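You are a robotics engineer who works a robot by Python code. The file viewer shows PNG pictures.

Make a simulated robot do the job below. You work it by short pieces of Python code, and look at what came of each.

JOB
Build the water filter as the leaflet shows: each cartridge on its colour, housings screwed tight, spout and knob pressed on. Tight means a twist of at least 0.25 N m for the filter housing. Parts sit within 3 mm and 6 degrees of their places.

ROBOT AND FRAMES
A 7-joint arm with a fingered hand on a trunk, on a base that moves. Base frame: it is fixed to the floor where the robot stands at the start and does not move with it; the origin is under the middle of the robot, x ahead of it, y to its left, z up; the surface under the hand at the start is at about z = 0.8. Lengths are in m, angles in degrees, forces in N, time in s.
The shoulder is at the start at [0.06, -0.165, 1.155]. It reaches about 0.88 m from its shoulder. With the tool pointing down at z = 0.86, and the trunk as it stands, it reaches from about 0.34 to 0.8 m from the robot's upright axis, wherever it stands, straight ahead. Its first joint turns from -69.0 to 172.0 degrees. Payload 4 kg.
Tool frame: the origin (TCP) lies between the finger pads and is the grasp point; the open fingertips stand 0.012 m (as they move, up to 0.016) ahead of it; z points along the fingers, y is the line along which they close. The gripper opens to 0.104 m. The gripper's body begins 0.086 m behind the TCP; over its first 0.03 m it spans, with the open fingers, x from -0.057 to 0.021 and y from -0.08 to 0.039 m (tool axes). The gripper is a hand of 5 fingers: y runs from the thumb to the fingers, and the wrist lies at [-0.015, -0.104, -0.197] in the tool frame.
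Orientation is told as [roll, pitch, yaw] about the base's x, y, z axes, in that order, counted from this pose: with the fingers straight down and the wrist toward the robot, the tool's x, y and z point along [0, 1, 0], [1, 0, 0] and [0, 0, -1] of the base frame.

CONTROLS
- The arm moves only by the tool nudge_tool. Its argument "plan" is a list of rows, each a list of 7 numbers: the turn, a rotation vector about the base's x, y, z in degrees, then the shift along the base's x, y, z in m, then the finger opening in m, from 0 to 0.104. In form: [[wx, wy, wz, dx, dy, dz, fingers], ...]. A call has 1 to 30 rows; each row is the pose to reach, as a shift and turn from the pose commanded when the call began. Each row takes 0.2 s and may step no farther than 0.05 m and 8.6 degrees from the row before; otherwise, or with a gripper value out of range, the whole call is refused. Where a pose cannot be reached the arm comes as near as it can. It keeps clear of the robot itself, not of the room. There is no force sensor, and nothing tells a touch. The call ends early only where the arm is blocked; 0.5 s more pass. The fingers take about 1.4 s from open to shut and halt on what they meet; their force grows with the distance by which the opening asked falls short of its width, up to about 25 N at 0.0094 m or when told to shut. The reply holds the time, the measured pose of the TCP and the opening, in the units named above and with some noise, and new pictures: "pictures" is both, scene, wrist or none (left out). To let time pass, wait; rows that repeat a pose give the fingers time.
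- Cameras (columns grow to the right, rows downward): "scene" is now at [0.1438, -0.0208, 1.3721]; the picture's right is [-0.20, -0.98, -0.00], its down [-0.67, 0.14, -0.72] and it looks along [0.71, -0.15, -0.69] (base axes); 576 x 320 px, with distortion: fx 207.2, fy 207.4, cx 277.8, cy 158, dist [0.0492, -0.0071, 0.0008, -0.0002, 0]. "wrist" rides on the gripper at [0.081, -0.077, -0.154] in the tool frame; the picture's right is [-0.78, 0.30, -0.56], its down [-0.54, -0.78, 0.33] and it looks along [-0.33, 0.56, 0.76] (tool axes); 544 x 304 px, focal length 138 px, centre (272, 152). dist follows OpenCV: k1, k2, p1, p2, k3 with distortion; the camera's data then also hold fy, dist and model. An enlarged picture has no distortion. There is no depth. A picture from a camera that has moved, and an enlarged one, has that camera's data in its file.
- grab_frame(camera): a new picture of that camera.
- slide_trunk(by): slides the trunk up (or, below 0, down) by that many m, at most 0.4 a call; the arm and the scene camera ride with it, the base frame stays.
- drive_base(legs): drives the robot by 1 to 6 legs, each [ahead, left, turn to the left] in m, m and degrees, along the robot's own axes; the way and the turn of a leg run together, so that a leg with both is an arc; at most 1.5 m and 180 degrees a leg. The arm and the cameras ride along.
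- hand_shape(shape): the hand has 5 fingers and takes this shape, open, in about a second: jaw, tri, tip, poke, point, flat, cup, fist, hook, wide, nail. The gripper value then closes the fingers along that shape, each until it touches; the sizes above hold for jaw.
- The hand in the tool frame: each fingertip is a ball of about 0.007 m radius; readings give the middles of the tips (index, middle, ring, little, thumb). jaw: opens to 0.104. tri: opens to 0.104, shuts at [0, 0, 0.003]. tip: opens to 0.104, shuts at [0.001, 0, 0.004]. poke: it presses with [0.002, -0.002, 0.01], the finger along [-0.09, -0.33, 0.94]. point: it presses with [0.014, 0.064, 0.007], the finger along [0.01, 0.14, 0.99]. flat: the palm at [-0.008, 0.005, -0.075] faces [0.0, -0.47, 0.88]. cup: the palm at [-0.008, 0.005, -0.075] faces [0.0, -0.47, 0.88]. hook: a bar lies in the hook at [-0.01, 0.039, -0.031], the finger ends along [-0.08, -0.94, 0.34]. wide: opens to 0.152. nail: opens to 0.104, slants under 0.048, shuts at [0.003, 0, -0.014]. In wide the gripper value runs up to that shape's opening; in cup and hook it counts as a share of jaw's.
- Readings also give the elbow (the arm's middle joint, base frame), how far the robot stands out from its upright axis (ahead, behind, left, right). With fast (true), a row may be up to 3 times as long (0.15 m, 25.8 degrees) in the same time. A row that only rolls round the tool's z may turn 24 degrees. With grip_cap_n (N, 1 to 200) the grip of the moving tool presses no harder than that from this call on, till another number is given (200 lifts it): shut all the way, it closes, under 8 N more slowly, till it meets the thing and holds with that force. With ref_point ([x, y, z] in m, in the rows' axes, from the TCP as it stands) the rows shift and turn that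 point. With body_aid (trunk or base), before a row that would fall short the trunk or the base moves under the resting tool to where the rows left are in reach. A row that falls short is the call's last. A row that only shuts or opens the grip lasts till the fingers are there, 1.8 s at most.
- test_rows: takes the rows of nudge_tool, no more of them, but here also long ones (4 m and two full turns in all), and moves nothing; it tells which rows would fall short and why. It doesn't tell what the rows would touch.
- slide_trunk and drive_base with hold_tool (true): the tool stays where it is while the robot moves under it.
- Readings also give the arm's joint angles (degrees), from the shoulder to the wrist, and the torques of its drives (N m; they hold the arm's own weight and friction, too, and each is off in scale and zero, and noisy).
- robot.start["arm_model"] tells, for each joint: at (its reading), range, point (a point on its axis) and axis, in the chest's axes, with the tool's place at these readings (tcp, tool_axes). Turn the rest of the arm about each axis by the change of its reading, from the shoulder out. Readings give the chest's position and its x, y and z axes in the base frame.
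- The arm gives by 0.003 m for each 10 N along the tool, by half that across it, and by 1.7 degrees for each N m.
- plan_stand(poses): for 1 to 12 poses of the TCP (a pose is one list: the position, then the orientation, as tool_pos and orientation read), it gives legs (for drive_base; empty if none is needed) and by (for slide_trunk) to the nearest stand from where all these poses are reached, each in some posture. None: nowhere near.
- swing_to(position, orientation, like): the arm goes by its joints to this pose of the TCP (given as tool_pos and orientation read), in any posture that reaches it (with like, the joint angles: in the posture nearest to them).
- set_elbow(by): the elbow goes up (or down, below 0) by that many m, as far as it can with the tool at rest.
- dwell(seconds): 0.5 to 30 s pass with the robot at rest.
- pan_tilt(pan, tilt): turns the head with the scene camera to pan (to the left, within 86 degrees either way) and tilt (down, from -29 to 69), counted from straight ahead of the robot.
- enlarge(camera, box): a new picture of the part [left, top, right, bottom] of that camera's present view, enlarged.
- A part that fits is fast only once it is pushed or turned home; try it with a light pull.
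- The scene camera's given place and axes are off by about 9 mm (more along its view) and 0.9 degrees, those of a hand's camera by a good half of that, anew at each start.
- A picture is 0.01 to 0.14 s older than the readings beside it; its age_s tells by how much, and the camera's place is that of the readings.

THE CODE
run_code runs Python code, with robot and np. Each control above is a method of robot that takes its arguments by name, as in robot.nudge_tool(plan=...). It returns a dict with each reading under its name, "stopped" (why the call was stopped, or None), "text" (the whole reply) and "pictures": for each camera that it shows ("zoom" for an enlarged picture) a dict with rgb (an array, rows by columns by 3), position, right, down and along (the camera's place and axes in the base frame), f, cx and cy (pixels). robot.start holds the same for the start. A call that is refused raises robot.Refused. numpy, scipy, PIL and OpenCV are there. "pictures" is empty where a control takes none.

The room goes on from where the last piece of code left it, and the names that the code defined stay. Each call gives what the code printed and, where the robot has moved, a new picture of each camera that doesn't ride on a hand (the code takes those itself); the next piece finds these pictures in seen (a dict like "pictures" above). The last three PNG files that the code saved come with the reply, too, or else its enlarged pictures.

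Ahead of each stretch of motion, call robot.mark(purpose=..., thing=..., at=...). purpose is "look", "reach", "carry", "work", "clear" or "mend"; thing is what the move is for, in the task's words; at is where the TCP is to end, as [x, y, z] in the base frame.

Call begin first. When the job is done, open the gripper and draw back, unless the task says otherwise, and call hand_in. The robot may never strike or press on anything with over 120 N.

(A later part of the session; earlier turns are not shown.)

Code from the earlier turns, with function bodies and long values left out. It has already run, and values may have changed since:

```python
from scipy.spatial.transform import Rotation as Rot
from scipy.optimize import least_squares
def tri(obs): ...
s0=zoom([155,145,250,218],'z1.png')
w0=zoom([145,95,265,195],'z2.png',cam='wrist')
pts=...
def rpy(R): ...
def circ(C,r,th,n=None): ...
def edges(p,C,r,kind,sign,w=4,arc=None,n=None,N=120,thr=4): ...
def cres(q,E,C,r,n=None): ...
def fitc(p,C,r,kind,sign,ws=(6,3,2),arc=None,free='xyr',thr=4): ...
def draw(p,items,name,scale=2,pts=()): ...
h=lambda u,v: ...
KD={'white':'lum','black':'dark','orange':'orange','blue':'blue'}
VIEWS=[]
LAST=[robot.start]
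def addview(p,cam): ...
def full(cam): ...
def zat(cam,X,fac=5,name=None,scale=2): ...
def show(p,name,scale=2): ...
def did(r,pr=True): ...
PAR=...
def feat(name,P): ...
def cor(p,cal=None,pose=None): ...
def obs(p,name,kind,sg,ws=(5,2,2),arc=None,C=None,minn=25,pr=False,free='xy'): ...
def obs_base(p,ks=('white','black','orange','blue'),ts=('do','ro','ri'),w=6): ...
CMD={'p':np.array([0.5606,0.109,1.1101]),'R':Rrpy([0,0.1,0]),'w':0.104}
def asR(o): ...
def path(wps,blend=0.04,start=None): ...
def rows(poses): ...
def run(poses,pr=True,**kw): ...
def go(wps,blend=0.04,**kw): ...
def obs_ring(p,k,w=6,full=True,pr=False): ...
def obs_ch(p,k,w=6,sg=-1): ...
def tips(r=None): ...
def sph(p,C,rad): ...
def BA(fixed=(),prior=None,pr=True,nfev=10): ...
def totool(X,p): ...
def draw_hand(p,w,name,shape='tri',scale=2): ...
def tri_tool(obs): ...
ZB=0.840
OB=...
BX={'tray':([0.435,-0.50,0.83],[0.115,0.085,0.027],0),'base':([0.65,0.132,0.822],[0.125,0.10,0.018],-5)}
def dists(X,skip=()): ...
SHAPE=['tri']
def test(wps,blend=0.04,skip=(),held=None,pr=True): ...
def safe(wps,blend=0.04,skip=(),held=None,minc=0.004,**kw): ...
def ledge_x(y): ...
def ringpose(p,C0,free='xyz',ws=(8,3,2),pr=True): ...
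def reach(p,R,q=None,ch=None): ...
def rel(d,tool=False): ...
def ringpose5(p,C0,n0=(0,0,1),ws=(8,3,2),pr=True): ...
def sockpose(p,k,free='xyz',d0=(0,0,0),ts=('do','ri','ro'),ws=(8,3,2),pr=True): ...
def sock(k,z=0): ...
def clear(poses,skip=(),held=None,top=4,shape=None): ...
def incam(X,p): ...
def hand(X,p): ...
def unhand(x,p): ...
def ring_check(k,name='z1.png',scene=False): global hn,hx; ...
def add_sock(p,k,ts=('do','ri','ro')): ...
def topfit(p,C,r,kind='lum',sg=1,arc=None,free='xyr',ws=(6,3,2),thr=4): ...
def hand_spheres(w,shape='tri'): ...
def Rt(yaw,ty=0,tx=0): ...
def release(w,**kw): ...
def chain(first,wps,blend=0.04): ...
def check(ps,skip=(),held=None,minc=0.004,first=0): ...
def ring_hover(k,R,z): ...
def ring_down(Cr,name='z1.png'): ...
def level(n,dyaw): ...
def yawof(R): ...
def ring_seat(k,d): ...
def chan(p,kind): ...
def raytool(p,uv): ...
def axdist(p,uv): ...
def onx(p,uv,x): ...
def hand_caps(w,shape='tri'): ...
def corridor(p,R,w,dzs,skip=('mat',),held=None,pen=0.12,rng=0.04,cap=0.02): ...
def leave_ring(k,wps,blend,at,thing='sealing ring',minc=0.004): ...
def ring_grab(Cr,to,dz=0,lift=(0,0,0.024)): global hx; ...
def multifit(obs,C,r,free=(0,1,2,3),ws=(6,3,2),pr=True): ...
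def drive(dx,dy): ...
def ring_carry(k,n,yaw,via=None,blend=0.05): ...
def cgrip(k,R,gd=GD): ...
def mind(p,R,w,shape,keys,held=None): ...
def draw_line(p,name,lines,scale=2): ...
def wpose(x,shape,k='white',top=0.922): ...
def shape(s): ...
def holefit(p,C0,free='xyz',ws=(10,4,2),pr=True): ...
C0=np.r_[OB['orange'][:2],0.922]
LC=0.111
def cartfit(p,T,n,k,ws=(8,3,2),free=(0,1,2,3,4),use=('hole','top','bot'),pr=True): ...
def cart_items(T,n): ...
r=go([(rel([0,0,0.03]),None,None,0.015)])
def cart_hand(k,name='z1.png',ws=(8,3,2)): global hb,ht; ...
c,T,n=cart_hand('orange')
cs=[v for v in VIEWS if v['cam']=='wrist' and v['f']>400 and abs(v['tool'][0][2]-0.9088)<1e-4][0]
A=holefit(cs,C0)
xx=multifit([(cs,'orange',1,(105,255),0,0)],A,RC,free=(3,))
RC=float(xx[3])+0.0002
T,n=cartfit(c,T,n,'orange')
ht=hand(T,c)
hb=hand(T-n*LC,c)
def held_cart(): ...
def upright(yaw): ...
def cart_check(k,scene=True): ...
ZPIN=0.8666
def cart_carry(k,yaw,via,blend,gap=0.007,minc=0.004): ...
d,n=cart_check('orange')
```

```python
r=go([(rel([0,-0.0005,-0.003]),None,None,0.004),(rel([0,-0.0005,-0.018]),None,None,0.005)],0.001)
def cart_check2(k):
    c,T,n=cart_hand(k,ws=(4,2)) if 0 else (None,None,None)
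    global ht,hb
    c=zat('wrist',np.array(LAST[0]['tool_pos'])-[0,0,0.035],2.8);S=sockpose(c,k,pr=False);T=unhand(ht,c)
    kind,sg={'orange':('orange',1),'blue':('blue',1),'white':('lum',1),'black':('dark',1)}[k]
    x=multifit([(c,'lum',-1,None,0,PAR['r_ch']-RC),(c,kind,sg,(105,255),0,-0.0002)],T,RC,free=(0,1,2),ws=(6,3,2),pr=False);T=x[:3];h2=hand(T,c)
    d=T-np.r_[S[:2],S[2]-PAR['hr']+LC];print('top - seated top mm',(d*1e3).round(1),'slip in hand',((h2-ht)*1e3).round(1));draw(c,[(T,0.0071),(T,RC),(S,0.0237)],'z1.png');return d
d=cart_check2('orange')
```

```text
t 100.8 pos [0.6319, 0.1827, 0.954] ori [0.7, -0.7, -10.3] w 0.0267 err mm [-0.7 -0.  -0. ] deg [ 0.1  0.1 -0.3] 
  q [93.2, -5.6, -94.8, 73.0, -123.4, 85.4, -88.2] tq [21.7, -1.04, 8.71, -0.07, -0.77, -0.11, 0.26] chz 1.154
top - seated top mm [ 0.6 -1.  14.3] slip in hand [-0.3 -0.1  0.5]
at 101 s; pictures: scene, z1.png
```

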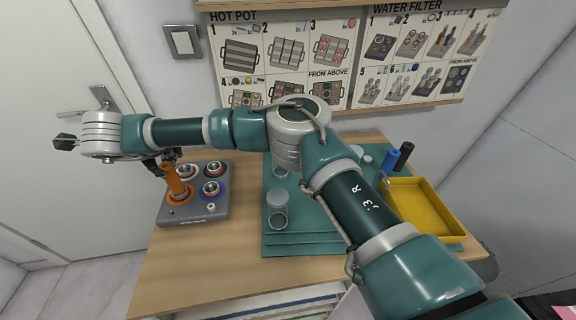

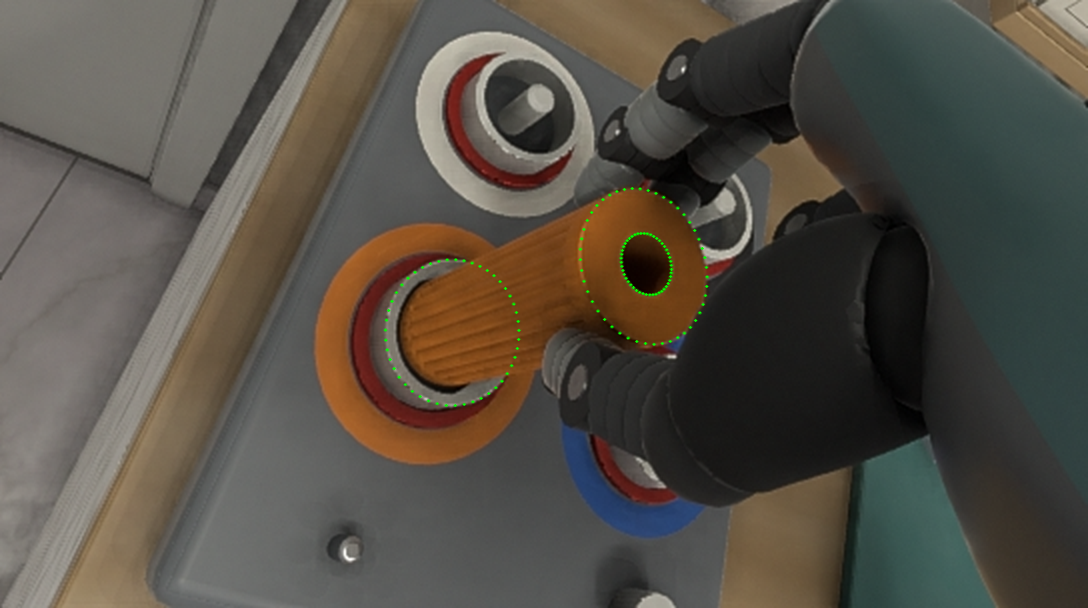

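```python
robot.mark(purpose='work',thing='orange cartridge',at=list(map(float,rel([0,0,-0.0145]))))
r=go([(rel([-0.0005,0.0008,-0.012]),None,None,0.006),(rel([-0.0005,0.0008,-0.0195]),None,None,0.003)],0.001)
d=cart_check2('orange')
```

```text
t 102.0 pos [0.6335, 0.1844, 0.9376] ori [1.0, -0.9, -10.4] w 0.0268 err mm [1.4 0.9 3.1] deg [ 0.4 -0.1 -0.4] 
  q [91.9, -5.8, -96.0, 72.7, -124.6, 84.2, -87.3] tq [18.24, -1.71, 6.55, -0.82, -0.12, -0.06, 0.24] chz 1.1547
top - seated top mm [ 0.6 -0.  -1. ] slip in hand [-0.2  0.1  0.1]
at 102 s; pictures: scene, z1.png
```

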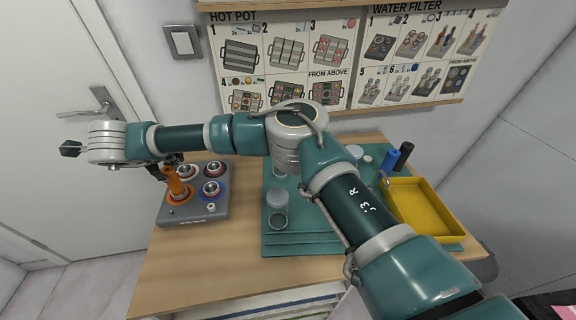

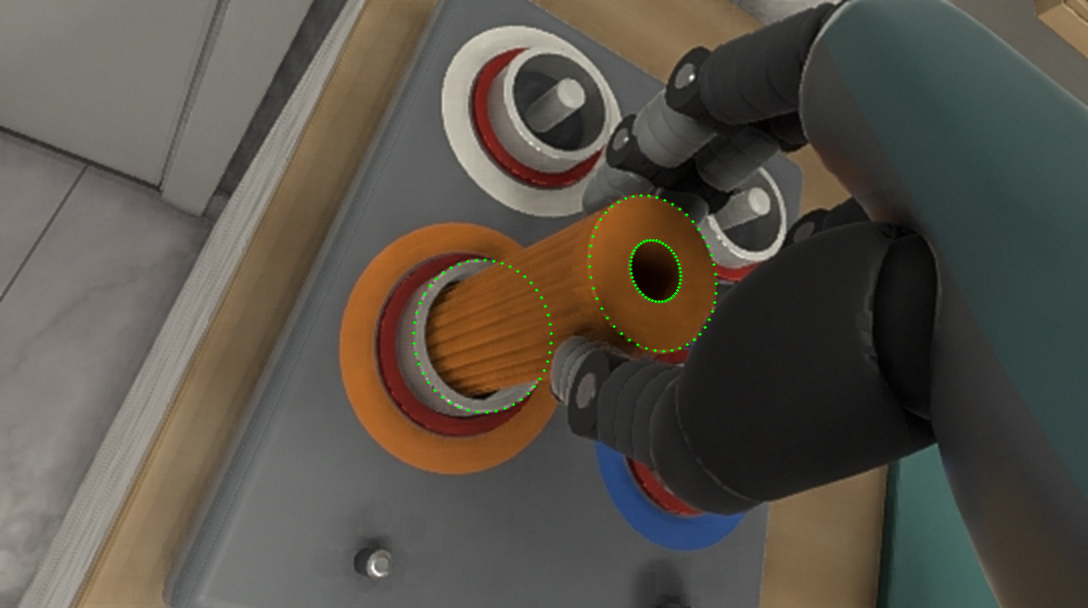

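```python
r=go([(rel([0,0,0.0065]),None,None,0.004)])
d=cart_check2('orange')
```

```text
t 102.8 pos [0.6317, 0.1837, 0.9404] ori [0.8, -0.7, -10.3] w 0.0268 err mm [-0.4  0.2 -0.6] deg [ 0.2  0.1 -0.3] 
  q [92.2, -5.8, -95.8, 72.8, -124.2, 84.5, -87.5] tq [22.12, -1.3, 8.55, 0.07, -0.7, 0.02, 0.3] chz 1.1536
top - seated top mm [-0.   0.7  2. ] slip in hand [ 0.3 -0.4 -0.1]
at 103 s; pictures: scene, z1.png
```

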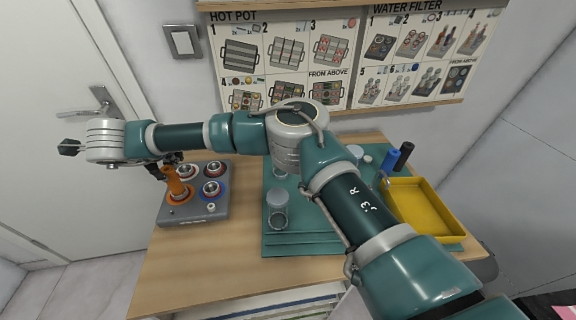

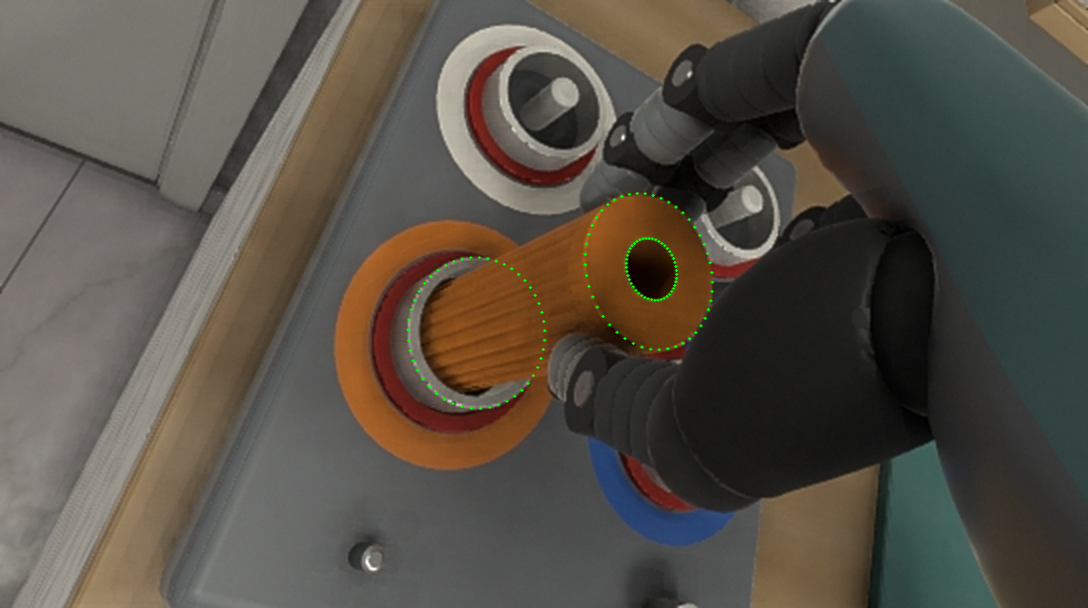

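```python
r=go([(rel([0,0,-0.0115]),None,None,0.003)],grip_cap_n=25)
d=cart_check2('orange')
r=go([(rel([0,0,0.011]),None,None,0.005)])
d=cart_check2('orange')
```

```text
t 104.0 pos [0.6337, 0.184, 0.9361] ori [1.1, -1.0, -10.5] w 0.027 err mm [1.6 0.5 6.6] deg [ 0.5 -0.3 -0.5] 
  q [90.6, -5.8, -94.7, 72.3, -126.3, 84.8, -88.0] tq [14.05, -1.6, 3.66, 0.23, 0.85, 0.04, 0.13] chz 1.1553
top - seated top mm [ 1.  -0.3 -0.9] slip in hand [-0.2 -0.1 -0.8]
t 105.1 pos [0.633, 0.185, 0.9396] ori [0.9, -0.8, -10.4] w 0.0266 err mm [ 0.9  1.5 -0.9] deg [ 0.3 -0.  -0.4] 
  q [91.0, -5.7, -94.4, 72.8, -125.7, 85.4, -88.1] tq [22.16, -1.66, 8.48, 0.13, -0.74, 0.05, 0.3] chz 1.1549
top - seated top mm [-0.9  0.8  1.7] slip in hand [ 0.5 -1.2 -0.9]
at 105 s; pictures: scene, z1.png
```

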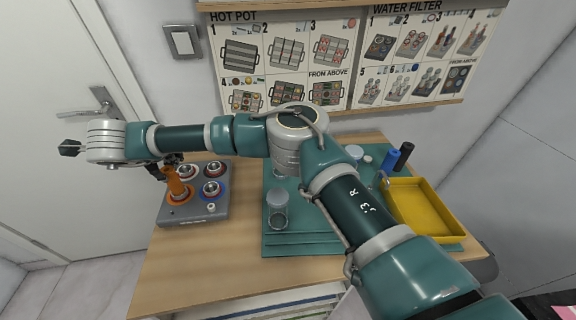

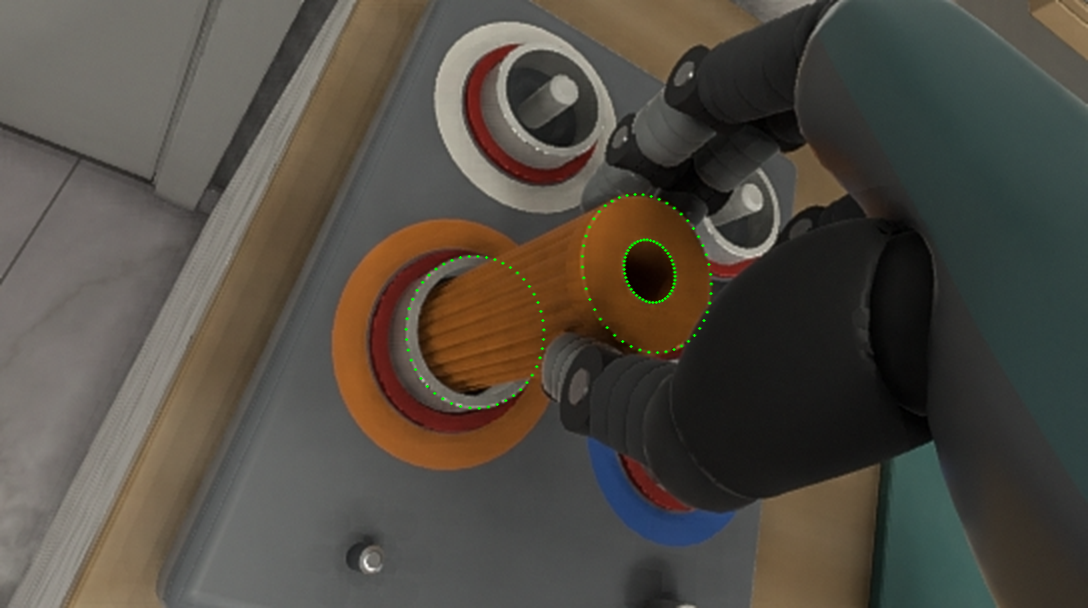

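```python
r=go([(rel([0.0004,-0.0006,-0.0036]),None,None,0.003)]);d=cart_check2('orange')
ZT=PAR['zb']+LC
def placed_cart(k): OB['c_'+k]=[PAR['sx_'+k],PAR['sy_'+k],0.018,ZB,ZT]
def leave(wps,blend,thing,nthing,at,skip=(),w=0.056,minc=0.004,n=3,up=0.04):
    p0=CMD['p'].copy()
    ps=chain(release(w),[(p0+[0,0,up+0.02],None,None,0.03)]+wps,[0.02]+blend)
    check(ps,skip=skip,minc=minc,first=1)
    robot.mark(purpose='clear',thing=thing,at=list(map(float,ps[n][0])));run(ps[:n+1],pr=False)
    robot.mark(purpose='reach',thing=nthing,at=list(map(float,at)))
    return ps[n+1:]
def topcheck(k,name='z2.png'):
    c=zat('wrist',sock(k,0.90),3);S=sockpose(c,k,pr=False);T=np.r_[S[:2],S[2]-PAR['hr']+LC];kind,sg={'orange':('orange',1),'blue':('blue',1),'white':('lum',1),'black':('dark',1)}[k]
    x=multifit([(c,'lum',-1,None,0,PAR['r_ch']-RC),(c,kind,sg,(105,255),0,-0.0002)],T,RC,free=(0,1,2),ws=(8,3,2),pr=False);print('top - seated',((x[:3]-T)*1e3).round(1));draw(c,[(x[:3],RC)],name)
placed_cart('orange')
Rk=Rt(-22);pk=cgrip('black',Rk)
rest=leave([([0.60,-0.2,1.02],None),(pk+[0,0.01,0.095],Rk),(pk+[0,0,0.035],None,None,0.025)],[0.1,0.05],'orange cartridge','black cartridge',pk)
topcheck('orange')
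r=run(rest);print(r['fingertips'])
C0=np.r_[OB['black'][:2],0.922];c=zat('wrist',C0,4);A=holefit(c,C0,'xy',ws=(14,4,2));print(hand(A,c));draw(c,[(A,0.0071),(A,0.0175)],'z3.png')
```

```text
t 106.2 pos [0.6323, 0.1849, 0.9379] ori [0.9, -0.7, -10.2] w 0.0255 err mm [-0.2  2.   1. ] deg [ 0.3  0.1 -0.2] 
  q [89.4, -5.6, -92.6, 72.6, -127.8, 86.3, -89.0] tq [19.98, -1.37, 8.04, 0.25, -0.33, 0.04, 0.14] chz 1.155
top - seated top mm [ 0.2 -0.1 -0.5] slip in hand [-0.4 -0.6 -0.3]
23 rows: every row is in reach | [('c_orange', (0.0071, 0)), ('black', (0.0162, 21)), ('blue', (0.0305, 21)), ('H3', (0.0534, 14))]
top - seated [ 0.7  0.3 -0.6]
t 113.5 pos [0.61, -0.5613, 0.9431] ori [0.1, 0.1, -22.0] w 0.0559 err mm [ 0.1  1.1 -0.9] deg [ 0.1  0.1 -0. ] 
  q [78.2, 78.4, -80.0, 77.3, -107.3, 53.8, -154.0] tq [13.83, 1.53, 9.28, 0.34, -0.2, -0.61, 0.22] chz 1.1701
[[0.0092, 0.0343, 0.0042], [-0.009, 0.0348, 0.0044], [-0.0257, -0.007, -0.0556], [-0.0363, -0.0075, -0.0616], [-0.0011, -0.0354, 0.0028]]
[ 0.6113 -0.5602  0.922   0.0071] 104 0.08
[0.0002 0.001  0.0219]
at 114 s; pictures: scene, z1.png, z2.png, z3.png
```

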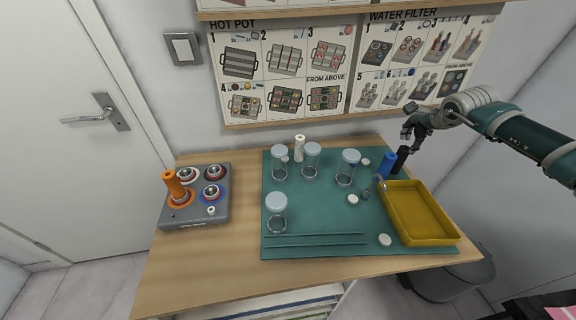

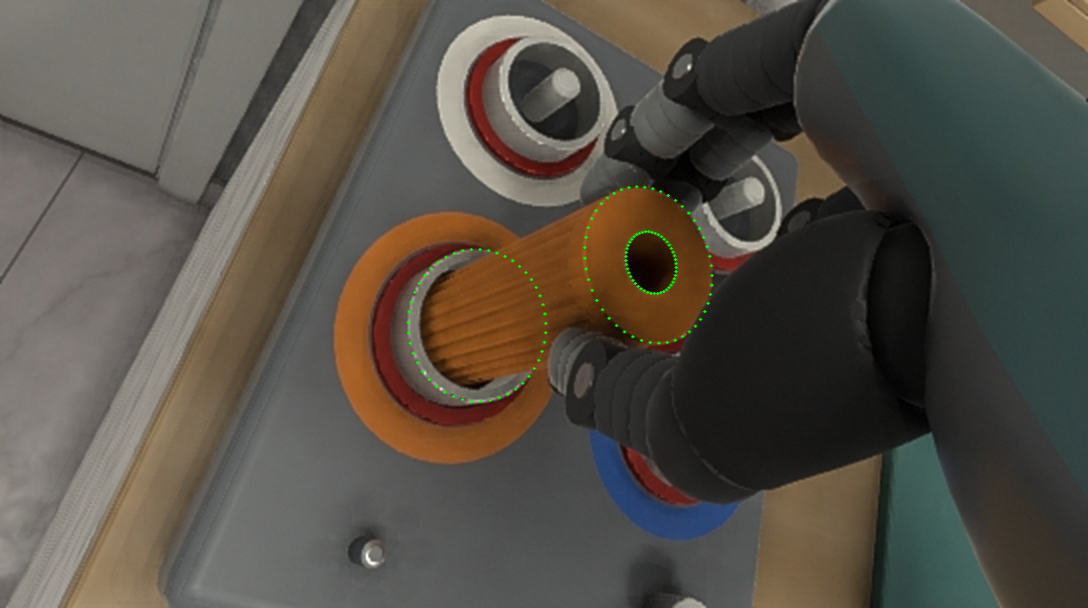

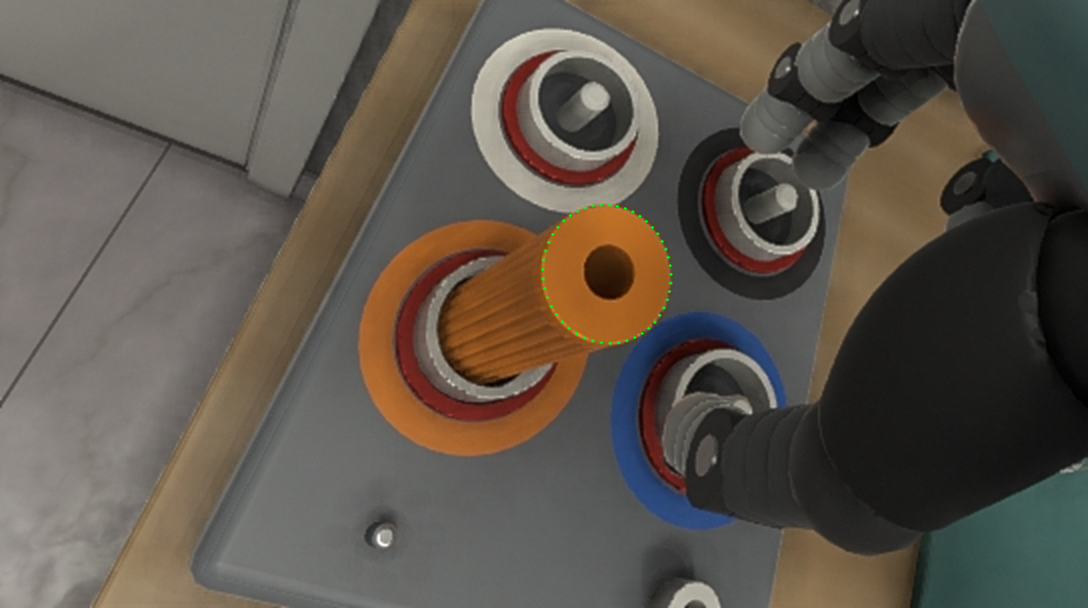

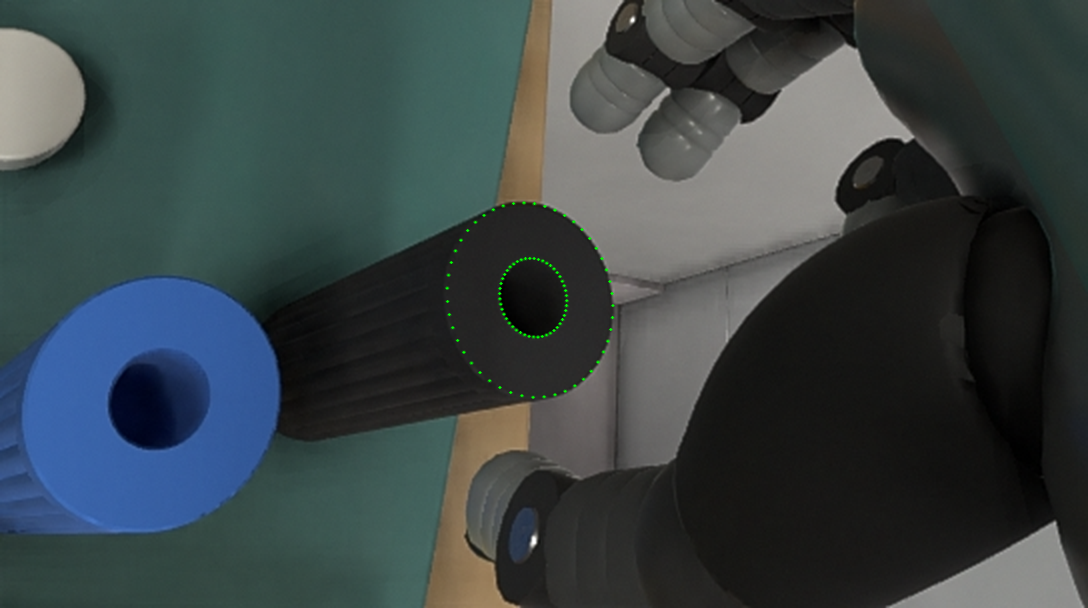

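```python
def cart_grab(k,A,c,lift=0.03):
    global ht,hb
    x=hand(A,c);D=CMD['R']@(x-[0,0.0003,-0.0135]);ps=path([(rel(D),None,0.05,0.015)])
    r=run(ps+[(ps[-1][0],CMD['R'],0.0)],grip_cap_n=15);print(r['fingertips'])
    robot.mark(purpose='carry',thing=k+' cartridge',at=list(map(float,sock(k,0.94))))
    r=go([(rel([0,0,lift]),None,None,0.025)])
    ht=np.array([0,0.0005,-0.0125]);hb=ht+[0,0,LC];return cart_hand(k)
c,T,n=cart_grab('black',A,c,0.04)
```

```text
t 115.7 pos [0.6115, -0.5624, 0.9085] ori [0.1, 0.2, -22.0] w 0.0305 err mm [ 0.8  0.1 -0.1] deg [ 0.2  0.1 -0. ] 
  q [74.5, 77.6, -81.3, 76.1, -107.9, 48.8, -152.7] tq [14.17, 1.79, 9.29, -0.03, -0.17, -0.75, 0.25] chz 1.1701
[[0.0084, 0.021, 0.0039], [-0.0085, 0.0202, 0.0038], [-0.0249, -0.0073, -0.0574], [-0.0357, -0.0084, -0.0625], [0.0001, -0.0238, 0.0028]]
t 116.7 pos [0.6112, -0.5614, 0.9487] ori [0.2, 0.2, -22.0] w 0.0286 err mm [0.5 1.1 0.1] deg [ 0.3  0.1 -0. ] 
  q [77.9, 78.3, -78.7, 77.2, -107.4, 54.6, -154.3] tq [14.27, 1.4, 9.43, -0.13, -0.06, -0.66, 0.16] chz 1.1701
cart top [ 0.6093 -0.5599  0.9612] tilt [-0.91  0.23] [120, 46, 46] med 0.1
in hand [ 0.0007 -0.0014 -0.0129] [0.0007 0.0009 0.0981]
at 117 s; pictures: scene, z1.png
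```

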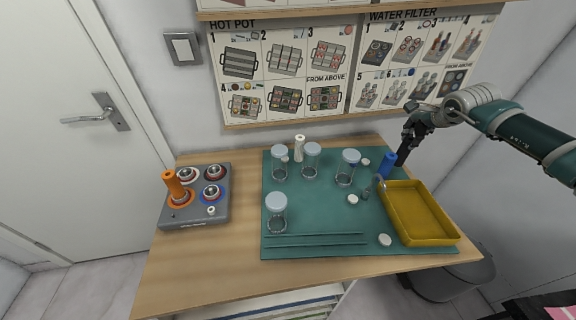

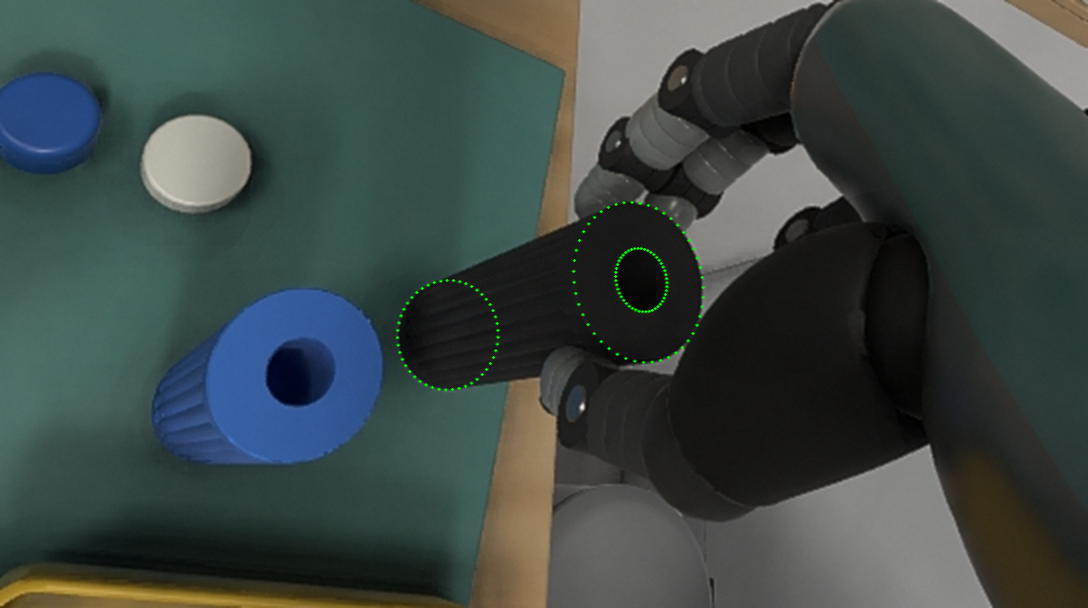

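```python
wk1=zat('wrist',[0.668,-0.455,0.825],7,'z3.png');sk1=zat('scene',[0.668,-0.455,0.825],9)
cart_carry('black',-22,lambda p,R:[([0.62,-0.55,1.075],None),([0.69,-0.09,1.075],R)],[0.05,0.08,0.02])
d,n=cart_check('black')
```

```text
20 rows: every row is in reach | [('boss_black', (0.0144, 19)), ('H1', (0.0268, 12)), ('blue', (0.0277, 1)), ('H2', (0.0287, 9))]
t 121.1 pos [0.719, 0.079, 0.9721] ori [0.4, 1.1, -22.3] w 0.0278 err mm [0.8 1.  0.4] deg [ 0.3 -0.2 -0.3] 
  q [88.2, 1.6, -86.5, 62.2, -128.9, 87.2, -97.0] tq [23.2, -2.39, 7.79, 0.64, -0.73, -0.21, 0.31] chz 1.1708
cart top [0.7183 0.0796 0.9845] tilt [-0.1  -1.39] [120, 43, 24] med 0.11
in hand [ 0.0005 -0.0008 -0.0122] [0.0024 0.0008 0.0987]
socket black shift mm [0.4 1.4 0.2] {'do': 162, 'ri': 126, 'ro': 132} med 0.11
bottom - pin top mm [1.2 2.8 6.8]
socket black shift mm [-0.3 -0.2  0. ] {'do': 169, 'ri': 140, 'ro': 144} med 0.15
scene [1.1 2.5]
at 121 s; pictures: scene, z3.png, z1.png, z2.png
```

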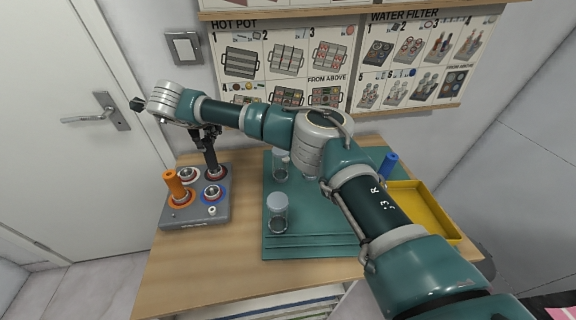

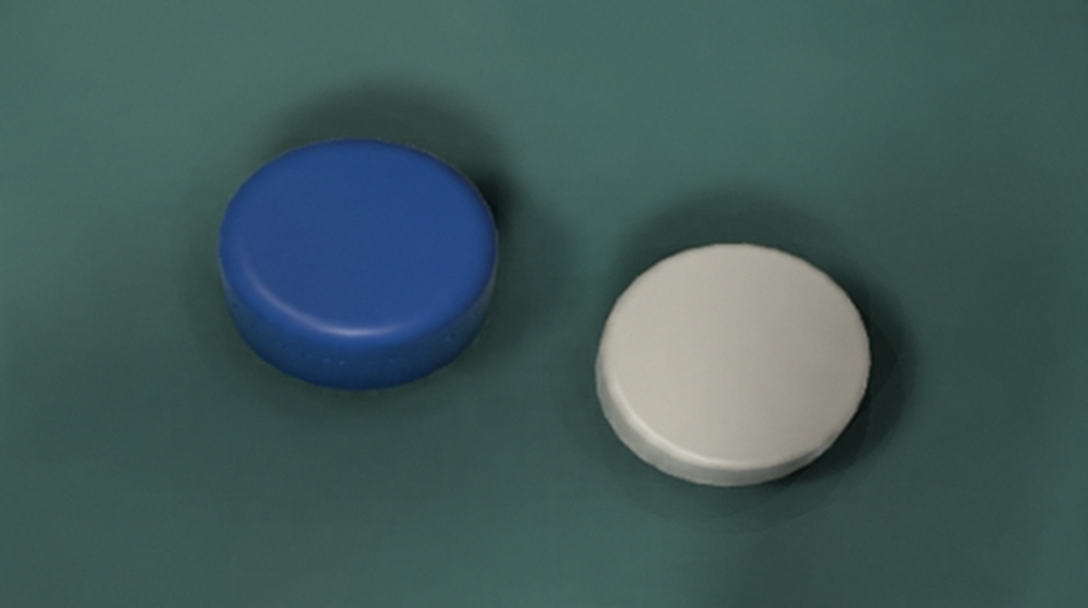

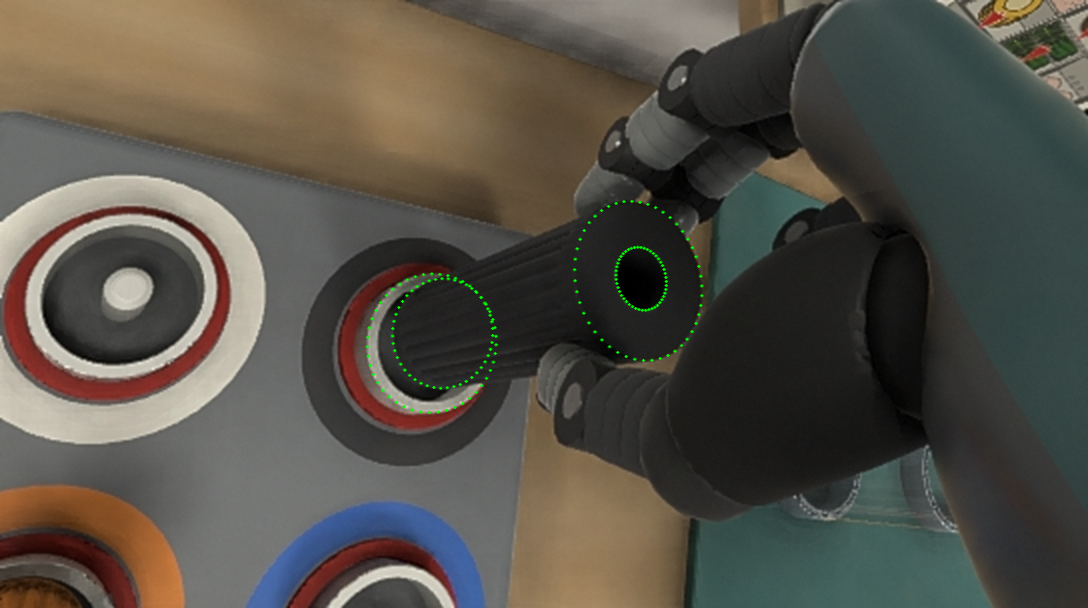

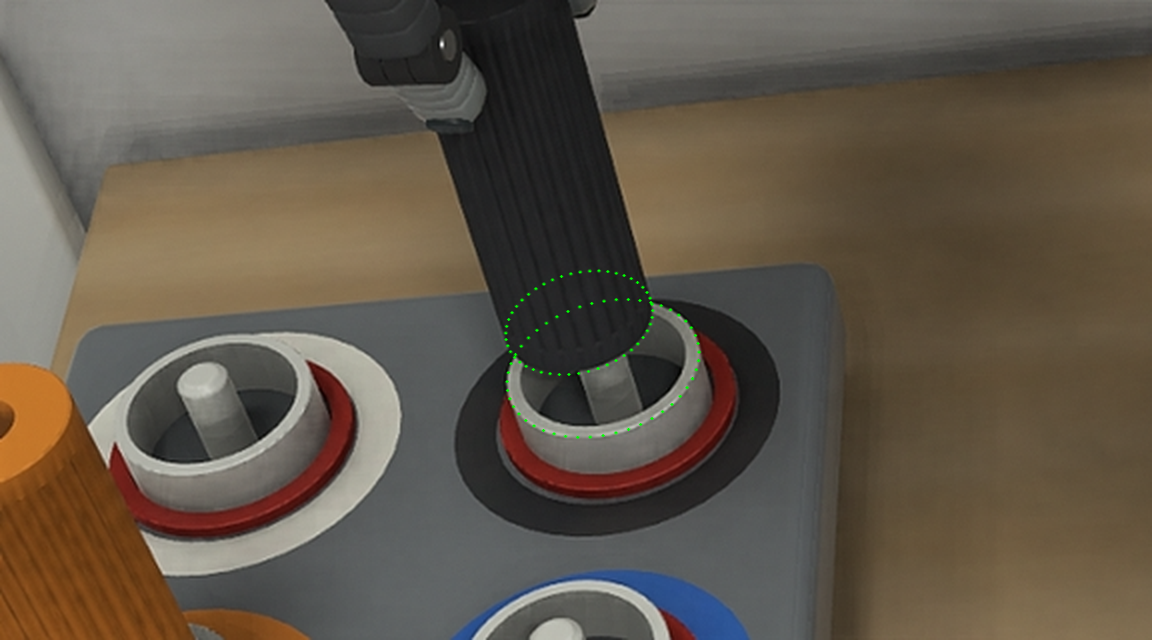

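```python
def shift_about(hpt,n,D):
    """pose that rights the axis n and moves the point hpt (tool frame) by D"""
    R=level(n,0);return CMD['p']+CMD['R']@hpt-R@hpt+D,R
def cart_seat(k,d,n):
    for i in range(3):
        if np.hypot(d[0],d[1])<0.0013: break
        p,R=shift_about(hb,n,[-d[0],-d[1],min(0,0.003-d[2])]);go([(p,R,None,0.004)]);d,n=cart_check(k)
    if np.hypot(d[0],d[1])>=0.0013: return None
    p,R=shift_about(hb,n,[-d[0]*0.8,-d[1]*0.8,0]);go([(p+[0,0,min(-0.001,0.002-d[2])],R,None,0.003),(p+[0,0,-d[2]-0.012],R,None,0.005)],0.001)
    d=cart_check2(k)
    if d[2]>0.018 or np.hypot(d[0],d[1])>0.003: return None
    go([(rel([-d[0]*0.7,-d[1]*0.7,-d[2]+0.002]),None,None,0.007),(rel([-d[0]*0.7,-d[1]*0.7,-d[2]-0.0032]),None,None,0.003)],0.001);return cart_check2(k)
d=cart_seat('black',d,n)
```

```text
t 122.6 pos [0.7183, 0.0788, 0.9677] ori [-0.9, 0.9, -22.2] w 0.0277 err mm [ 1.2  1.2 -0.3] deg [ 0.5 -0.  -0.2] 
  q [88.1, 1.1, -87.2, 61.7, -129.1, 87.6, -97.3] tq [23.26, -2.63, 7.9, 0.33, -0.69, -0.11, 0.19] chz 1.1708
cart top [0.7169 0.0782 0.9801] tilt [ 0.39 -0.55] [120, 43, 19] med 0.13
in hand [ 0.0001 -0.0007 -0.0121] [0.0027 0.0002 0.0989]
socket black shift mm [0.3 1.2 0.6] {'do': 162, 'ri': 114, 'ro': 132} med 0.13
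bottom - pin top mm [-1. -0.  2.]
socket black shift mm [-0.  -0.1  0. ] {'do': 169, 'ri': 135, 'ro': 140} med 0.15
scene [-0.7 -0.1]
t 123.9 pos [0.7171, 0.0811, 0.9534] ori [-1.3, 0.5, -22.2] w 0.0277 err mm [-0.2  2.6 -0.6] deg [ 0.5  0.1 -0.2] 
  q [87.1, 0.8, -88.3, 61.5, -130.0, 86.8, -96.5] tq [23.5, -1.69, 8.08, 0.74, -0.67, -0.12, 0.28] chz 1.1708
top - seated top mm [-0.8 -0.1 14. ] slip in hand [-0.3  0.2  0.4]
t 125.1 pos [0.7178, 0.0811, 0.939] ori [-1.3, 0.5, -22.2] w 0.0271 err mm [-0.   2.5  2.2] deg [ 0.5  0.1 -0.2] 
  q [85.8, 0.4, -89.2, 60.7, -130.8, 85.4, -96.0] tq [21.74, -3.18, 7.17, 0.52, -0.36, -0.21, 0.2] chz 1.1719
top - seated top mm [ 0.2 -0.4 -1.1] slip in hand [-0.9  0.4  0.4]
at 125 s; pictures: scene, z2.png, z1.png
```

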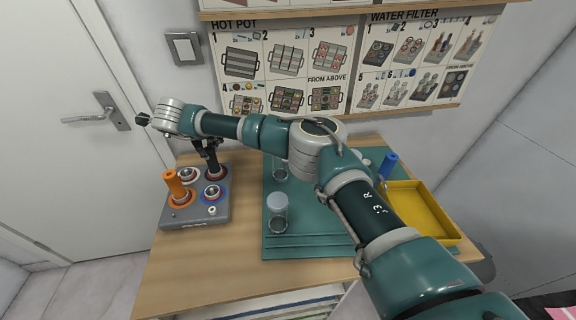

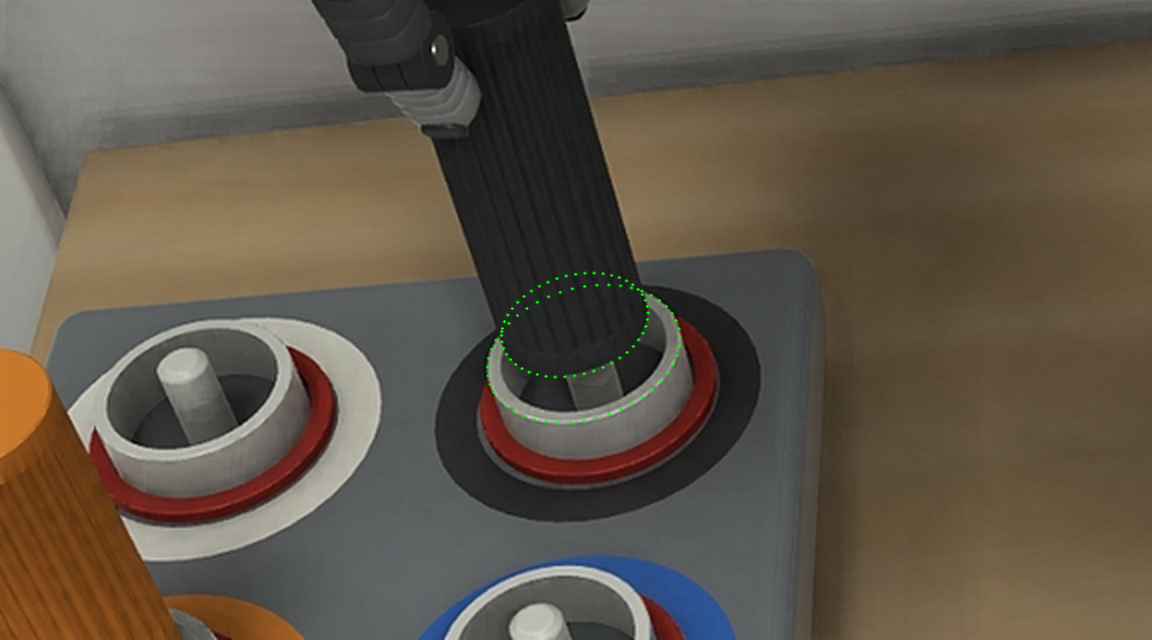

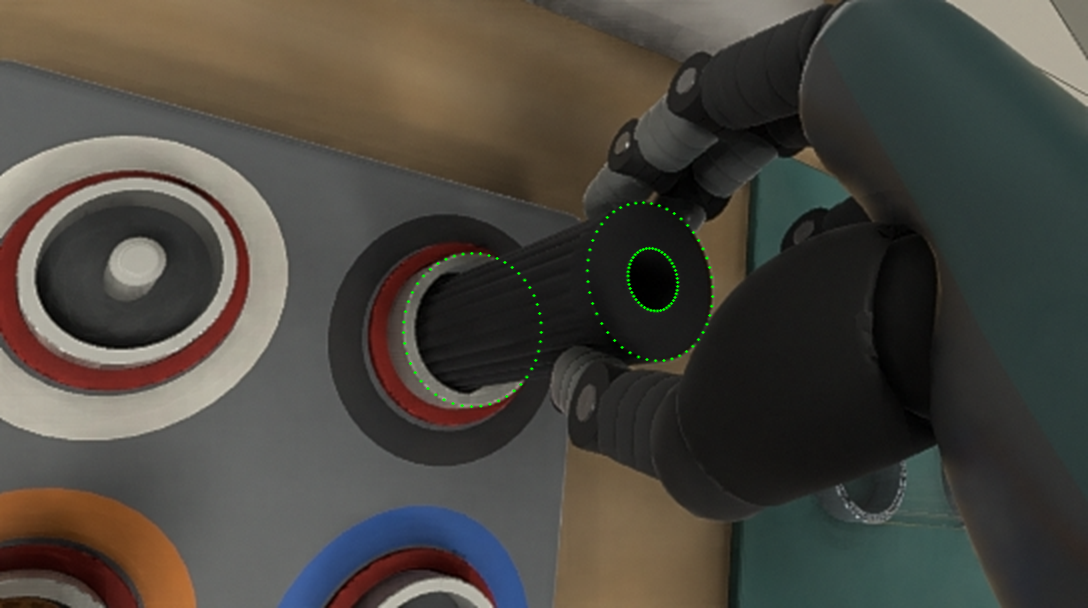

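```python
placed_cart('black')
def seg_poses(W,n=7):
    out=[]
    for (p0,R0),(p1,R1) in zip(W[:-1],W[1:]):
        rv=Rot.from_matrix(R1@R0.T).as_rotvec()
        for t in np.linspace(0,1,n,endpoint=False): out.append((p0+(p1-p0)*t,Rot.from_rotvec(rv*t).as_matrix()@R0))
    return out+[W[-1]]
def optpath(p,R,init,w,shape,keys,held=None,own=None,rot=0,iters=25,pop=40,seed=0,hard={}):
    """waypoints (offsets from p) that keep the most room; the need grows from the start's room to 16 mm"""
    S=hand_spheres(w,shape)
    if held is not None: S=np.vstack([S,held])
    allk=list(OB)+list(BX)+['mat'];skip=[k for k in allk if k not in keys and k!=own];rng=np.random.default_rng(seed)
    def un(x): return [(p,R)]+[(p+v[:3],Rot.from_rotvec(v[3:]*8*rot).as_matrix()@R) for v in x.reshape(-1,6)]
    x0=np.array([np.r_[v,0,0,0] for v in init],float)
    def cost(x):
        W=un(x);P=seg_poses(W);X=np.vstack([pp+S[:,:3]@RR.T for pp,RR in P]);D=dists(X,skip);c=0;rr=np.tile(S[:,3],len(P))
        for k,d in D.items():
            m=(d-rr).reshape(len(P),-1).min(1);need=0.005 if k==own else hard.get(k,0.016)
            c+=(np.maximum(need-m,0)**2).sum()*(6e4 if k==own else 1e4)
        L=sum(np.linalg.norm(b[0]-a[0]) for a,b in zip(W[:-1],W[1:]))
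        return c+8*L+300*((x.reshape(-1,6)[-1,:3]-x0[-1,:3])**2).sum()+300*(x.reshape(-1,6)[:,3:]**2).sum()
    mu=x0.ravel().copy();sg=np.ones_like(mu)*0.007
    for it in range(iters):
        X=mu+sg*rng.standard_normal((pop,len(mu)));X[0]=mu;f=np.array([cost(x) for x in X]);E=X[np.argsort(f)[:8]];sg=0.7*sg+0.3*np.sqrt(((E-mu)**2).mean(0));mu=E.mean(0)
    W=un(mu)
    for pp,RR in W: print((pp-p).round(3),rpy(RR).round(0),{k:round(v,4) for k,v in mind(pp,RR,w,shape,list(keys)+[own],held).items() if v<0.025})
    return W
pw,Rw=wpose([-45,21.5,4,30],'tri');print(pw,rpy(Rw))
Win=optpath(pw,Rw,[(-0.005,0,0.02),(-0.02,-0.005,0.05),(-0.04,0,0.10)],0.05,'tri',('H1','H2'),own='white')
axis=Rw.T@[0,0,1];Tt=Rw.T@(np.r_[OB['white'][:2],0.922]-pw)
HW=np.array([np.r_[Tt-axis*LC*t,RC] for t in np.linspace(0.1,0.9,10)])
Wout=optpath(pw,Rw,[(-0.005,0,0.02),(-0.025,0.0,0.06),(-0.035,0.01,0.11),(-0.045,0.03,0.16)],0.032,'tri',('H1','H2','capA'),held=HW)
for yaw in (-50,-40,-30,-20,-10,0):
    R=Rot.from_euler('z',yaw+45,degrees=True).as_matrix()@Rw;p=sock('white',ZT)-R@Tt
    print(yaw,clear([(p,R,0.05)],top=2),reach(p,R,ch=np.array(LAST[0]['chest position'])),reach(p+[0,0,0.06],R) is not None)
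```

```text
[ 0.7462 -0.2407  0.8931] [ 21.5   4.  -45. ]
[0. 0. 0.] [ 22.   4. -45.] {'H2': 0.0091, 'white': 0.0037, 'ledge': 0.0051}
[-0.038 -0.02   0.096] [ 22.   4. -45.] {}
[-0.028  0.001  0.096] [ 22.   4. -45.] {'ledge': 0.0181}
[-0.035  0.003  0.097] [ 22.   4. -45.] {}
[0. 0. 0.] [ 22.   4. -45.] {'H2': 0.0091, 'capA': 0.0218, 'ledge': 0.0065}
[-0.029 -0.026  0.083] [ 22.   4. -45.] {'H2': 0.012, 'ledge': 0.0239}
[-0.019  0.003  0.094] [ 22.   4. -45.] {'H2': 0.0235, 'ledge': 0.0158}
[-0.027  0.012  0.116] [ 22.   4. -45.] {'H2': 0.0192}
[-0.045  0.03   0.148] [ 22.   4. -45.] {'H2': 0.022}
-50 [('c_black', (0.0147, 0)), ('c_orange', (0.0324, 0))] [  74.8424  -13.921   -74.0537   47.4564 -151.7693   87.128   -63.9584] True
-40 [('c_black', (0.0054, 0)), ('c_orange', (0.0296, 0))] [  74.2409   -9.401   -74.3454   53.5437 -149.7147   82.616   -71.412 ] True
-30 [('c_black', (-0.0002, 0)), ('c_orange', (0.028, 0))] [  73.9265   -5.6771  -74.3488   57.4321 -146.7816   77.2543  -79.914 ] True
-20 [('c_black', (0.0004, 0)), ('c_orange', (0.0271, 0))] [  73.8383   -2.722   -74.136    59.3643 -142.6999   71.4796  -89.6858] True
-10 [('c_black', (0.0063, 0)), ('c_orange', (0.0276, 0))] [  73.9698   -0.5752  -73.7956   59.4589 -137.1585   65.757  -101.0127] True
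0 [('c_black', (0.0071, 0)), ('c_orange', (0.0299, 0))] [  74.3196    0.6791  -73.3762   57.7644 -129.9188   60.6498 -114.2018] True
at 125 s; pictures: none, as the robot has not moved
```

```python
def prof(p,R,offs,w,keys,held=None,n=12):
    W=[(p,R)]+[(p+o,R) for o in offs];out={}
    for i,(pp,RR) in enumerate(seg_poses(W,n)):
        for k,v in mind(pp,RR,w,SHAPE[0],keys,held).items(): out.setdefault(k,[]).append(v)
    return {k:np.array(v) for k,v in out.items() if k!='wall'}
res=[]
for dx in np.arange(-0.04,0.001,0.005):
    for dy in np.arange(-0.04,0.021,0.005):
        P=prof(pw,Rw,[np.array([dx,dy,0.06])],0.048,('H1','H2','white'));res.append((min(P['H2'].min(),P['ledge'].min(),P['white'].min()+0.004),np.minimum(np.minimum(P['H2'],P['ledge']),P['white']+0.004).mean(),dx,dy,{k:round(v.min(),4) for k,v in P.items()}))
res.sort(key=lambda o:-(o[0]+o[1]))
for o in res[:5]: print(np.round(o[:4],4),o[4])
dx,dy=res[0][2:4];print({k:(v*1e3).round(0) for k,v in prof(pw,Rw,[np.array([dx,dy,0.06]),np.array([-0.04,0,0.11])],0.048,('H1','H2','white'),n=8).items()})
print({k:(v*1e3).round(0) for k,v in prof(pw,Rw,[np.array([-0.02,-0.01,0.06]),np.array([-0.028,0.005,0.12]),np.array([-0.04,0.03,0.165])],0.032,('H1','H2','capA'),HW,n=6).items()})
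```

```text
[ 0.0044  0.0053 -0.03   -0.015 ] {'H1': np.float64(0.0449), 'H2': np.float64(0.0051), 'white': np.float64(0.0004), 'ledge': np.float64(0.0048)}
[ 0.003   0.0064 -0.025  -0.01  ] {'H1': np.float64(0.0441), 'H2': np.float64(0.0072), 'white': np.float64(-0.0004), 'ledge': np.float64(0.003)}
[ 0.0029  0.006  -0.025  -0.015 ] {'H1': np.float64(0.0452), 'H2': np.float64(0.0078), 'white': np.float64(0.0017), 'ledge': np.float64(0.0029)}
[ 0.0028  0.0054 -0.025  -0.02  ] {'H1': np.float64(0.0452), 'H2': np.float64(0.0066), 'white': np.float64(0.0027), 'ledge': np.float64(0.0028)}
[ 0.0016  0.0064 -0.025  -0.005 ] {'H1': np.float64(0.0415), 'H2': np.float64(0.0054), 'white': np.float64(-0.0024), 'ledge': np.float64(0.0031)}
{'H1': array([45., 45., 45., 45., 46., 46., 48., 51., 53., 51., 51., 51., 52., 54., 56., 59., 62.]), 'H2': array([ 9.,  8.,  8.,  8.,  7.,  6.,  7.,  6.,  5.,  8., 13., 19., 24., 30., 36., 43., 49.]), 'white': array([ 3.,  4.,  2.,  1.,  0.,  3.,  9., 16., 23., 29., 34., 39., 44., 49., 55., 61., 67.]), 'ledge': array([ 5.,  5.,  5.,  5.,  6.,  9., 13., 16., 20., 21., 23., 24., 25., 27., 28., 30., 31.])}
{'H1': array([53., 53., 52., 52., 53., 55., 58., 57., 57., 59., 57., 54., 52., 47., 43., 40., 39., 39., 40.]), 'H2': array([ 9.,  8.,  9.,  9., 12., 16., 18., 19., 18., 17., 16., 16., 15., 15., 16., 20., 24., 30., 36.]), 'capA': array([ 22.,  24.,  27.,  33.,  40.,  47.,  56.,  62.,  69.,  77.,  85.,  93., 102., 108., 114., 121., 128., 135., 142.]), 'ledge': array([ 6.,  6.,  5.,  4.,  8., 11., 14., 16., 18., 21., 22., 24., 27., 30., 33., 37., 40., 43., 46.])}
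at 125 s; pictures: none, as the robot has not moved
```

```python
def approach_score(x,shape,w=0.047,pr=False):
    p,R=wpose(x[:4],shape);S=hand_spheres(w,shape);o=np.array([x[4]/1000,x[5]/1000,0.06]);ts=np.linspace(0,1,11)
    X=np.vstack([p+o*t+S[:,:3]@R.T for t in ts]);rr=np.tile(S[:,3],len(ts));D=dists(X,[k for k in list(OB)+list(BX)+['mat'] if k not in('H1','H2','white')])
    m={k:(d-rr).min() for k,d in D.items()}
    if pr: print(shape,np.round(x,1),{k:round(v,4) for k,v in m.items()},reach(p,R) is not None)
    return min(m['H1'],m['H2'],m['ledge'])-2*max(0,0.001-m['white'])
BEST={}
for shp,txm,tym in (('tri',5,40),('tri',12,40),('tip',5,45),('tip',12,45)):
    lo=np.array([-70,0,-txm,6,-60,-50]);hi=np.array([-10,tym,txm,35,10,30]);rng=np.random.default_rng(1);mu=np.array([-43,27,txm/2,20,-25,-15.]);sg=np.array([8,8,5,8,10,10.])
    for it in range(22):
        X=np.clip(mu+sg*rng.standard_normal((60,6)),lo,hi);f=np.array([approach_score(x,shp) for x in X]);E=X[np.argsort(-f)[:10]];sg=0.7*sg+0.3*np.sqrt(((E-mu)**2).mean(0));mu=E.mean(0)
    approach_score(mu,shp,pr=True);BEST[shp,txm]=mu
```

```text
tri [-46.7  26.    4.8  26.2 -28.2 -18.3] {'H1': np.float64(0.0459), 'H2': np.float64(0.0061), 'white': np.float64(0.0022), 'ledge': np.float64(0.0059), 'wall': np.float64(0.0818)} True
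tri [-48.5  30.4  11.8  19.4 -30.6 -22.9] {'H1': np.float64(0.0487), 'H2': np.float64(0.0081), 'white': np.float64(0.0016), 'ledge': np.float64(0.0079), 'wall': np.float64(0.0825)} True
tip [-45.1  27.4   4.9  19.3 -29.9 -17.2] {'H1': np.float64(0.0465), 'H2': np.float64(0.0082), 'white': np.float64(0.0022), 'ledge': np.float64(0.0079), 'wall': np.float64(0.0852)} True
tip [-47.3  28.5  11.7  18.1 -29.1 -21.4] {'H1': np.float64(0.049), 'H2': np.float64(0.0099), 'white': np.float64(0.0016), 'ledge': np.float64(0.0099), 'wall': np.float64(0.0862)} True
at 125 s; pictures: none, as the robot has not moved
```

```python
xw=np.array([-47.5,28,8,23,-29.3,-20.5]);approach_score(xw,'tri',pr=True);pw,Rw=wpose(xw[:4],'tri');ow=np.array([xw[4]/1000,xw[5]/1000,0.06])
rest=leave([([0.69,-0.06,1.02],Rt(-35,14,4)),(pw+[-0.045,-0.015,0.115],Rw),(pw+ow,None,0.048,0.02)],[0.06,0.03],'black cartridge','white cartridge',pw,w=0.054)
topcheck('black')
r=run(rest);print(r['fingertips'])
C0=np.r_[OB['white'][:2],0.922];c=zat('wrist',C0,3);A=holefit(c,C0,'xy',ws=(14,4,2));print(hand(A,c),Rw.T@(C0-CMD['p']));draw(c,[(A,0.0071),(A,0.0175)],'z1.png');b=zat('scene',[0.72,-0.24,0.95],5,'z3.png')
```

```text
tri [-47.5  28.    8.   23.  -29.3 -20.5] {'H1': np.float64(0.0472), 'H2': np.float64(0.0072), 'white': np.float64(0.002), 'ledge': np.float64(0.0066), 'wall': np.float64(0.0821)} True
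15 rows: every row is in reach | [('c_black', (0.0048, 0)), ('H2', (0.0089, 13)), ('ledge', (0.0205, 13)), ('white', (0.0304, 13))]
top - seated [ 0.1 -0.4 -1.4]
t 130.5 pos [0.7174, -0.2613, 0.9568] ori [28.3, 8.2, -47.4] w 0.0482 err mm [ 0.7  0.2 -1.4] deg [ 0.3 -0.1  0.1] 
  q [74.4, 53.9, -72.8, 91.0, -128.0, 67.9, -81.3] tq [19.03, 0.18, 9.2, 1.75, -0.57, -0.36, 0.24] chz 1.169
[[0.0081, 0.0312, 0.0035], [-0.0091, 0.0308, 0.0046], [-0.0256, -0.0066, -0.0547], [-0.0379, -0.0082, -0.0612], [-0.0004, -0.0323, 0.0033]]
[ 0.747  -0.2381  0.922   0.0071] 120 0.14
[0.0174 0.0093 0.0492] [0.0162 0.0092 0.0486]
at 130 s; pictures: scene, z2.png, z1.png, z3.png
```

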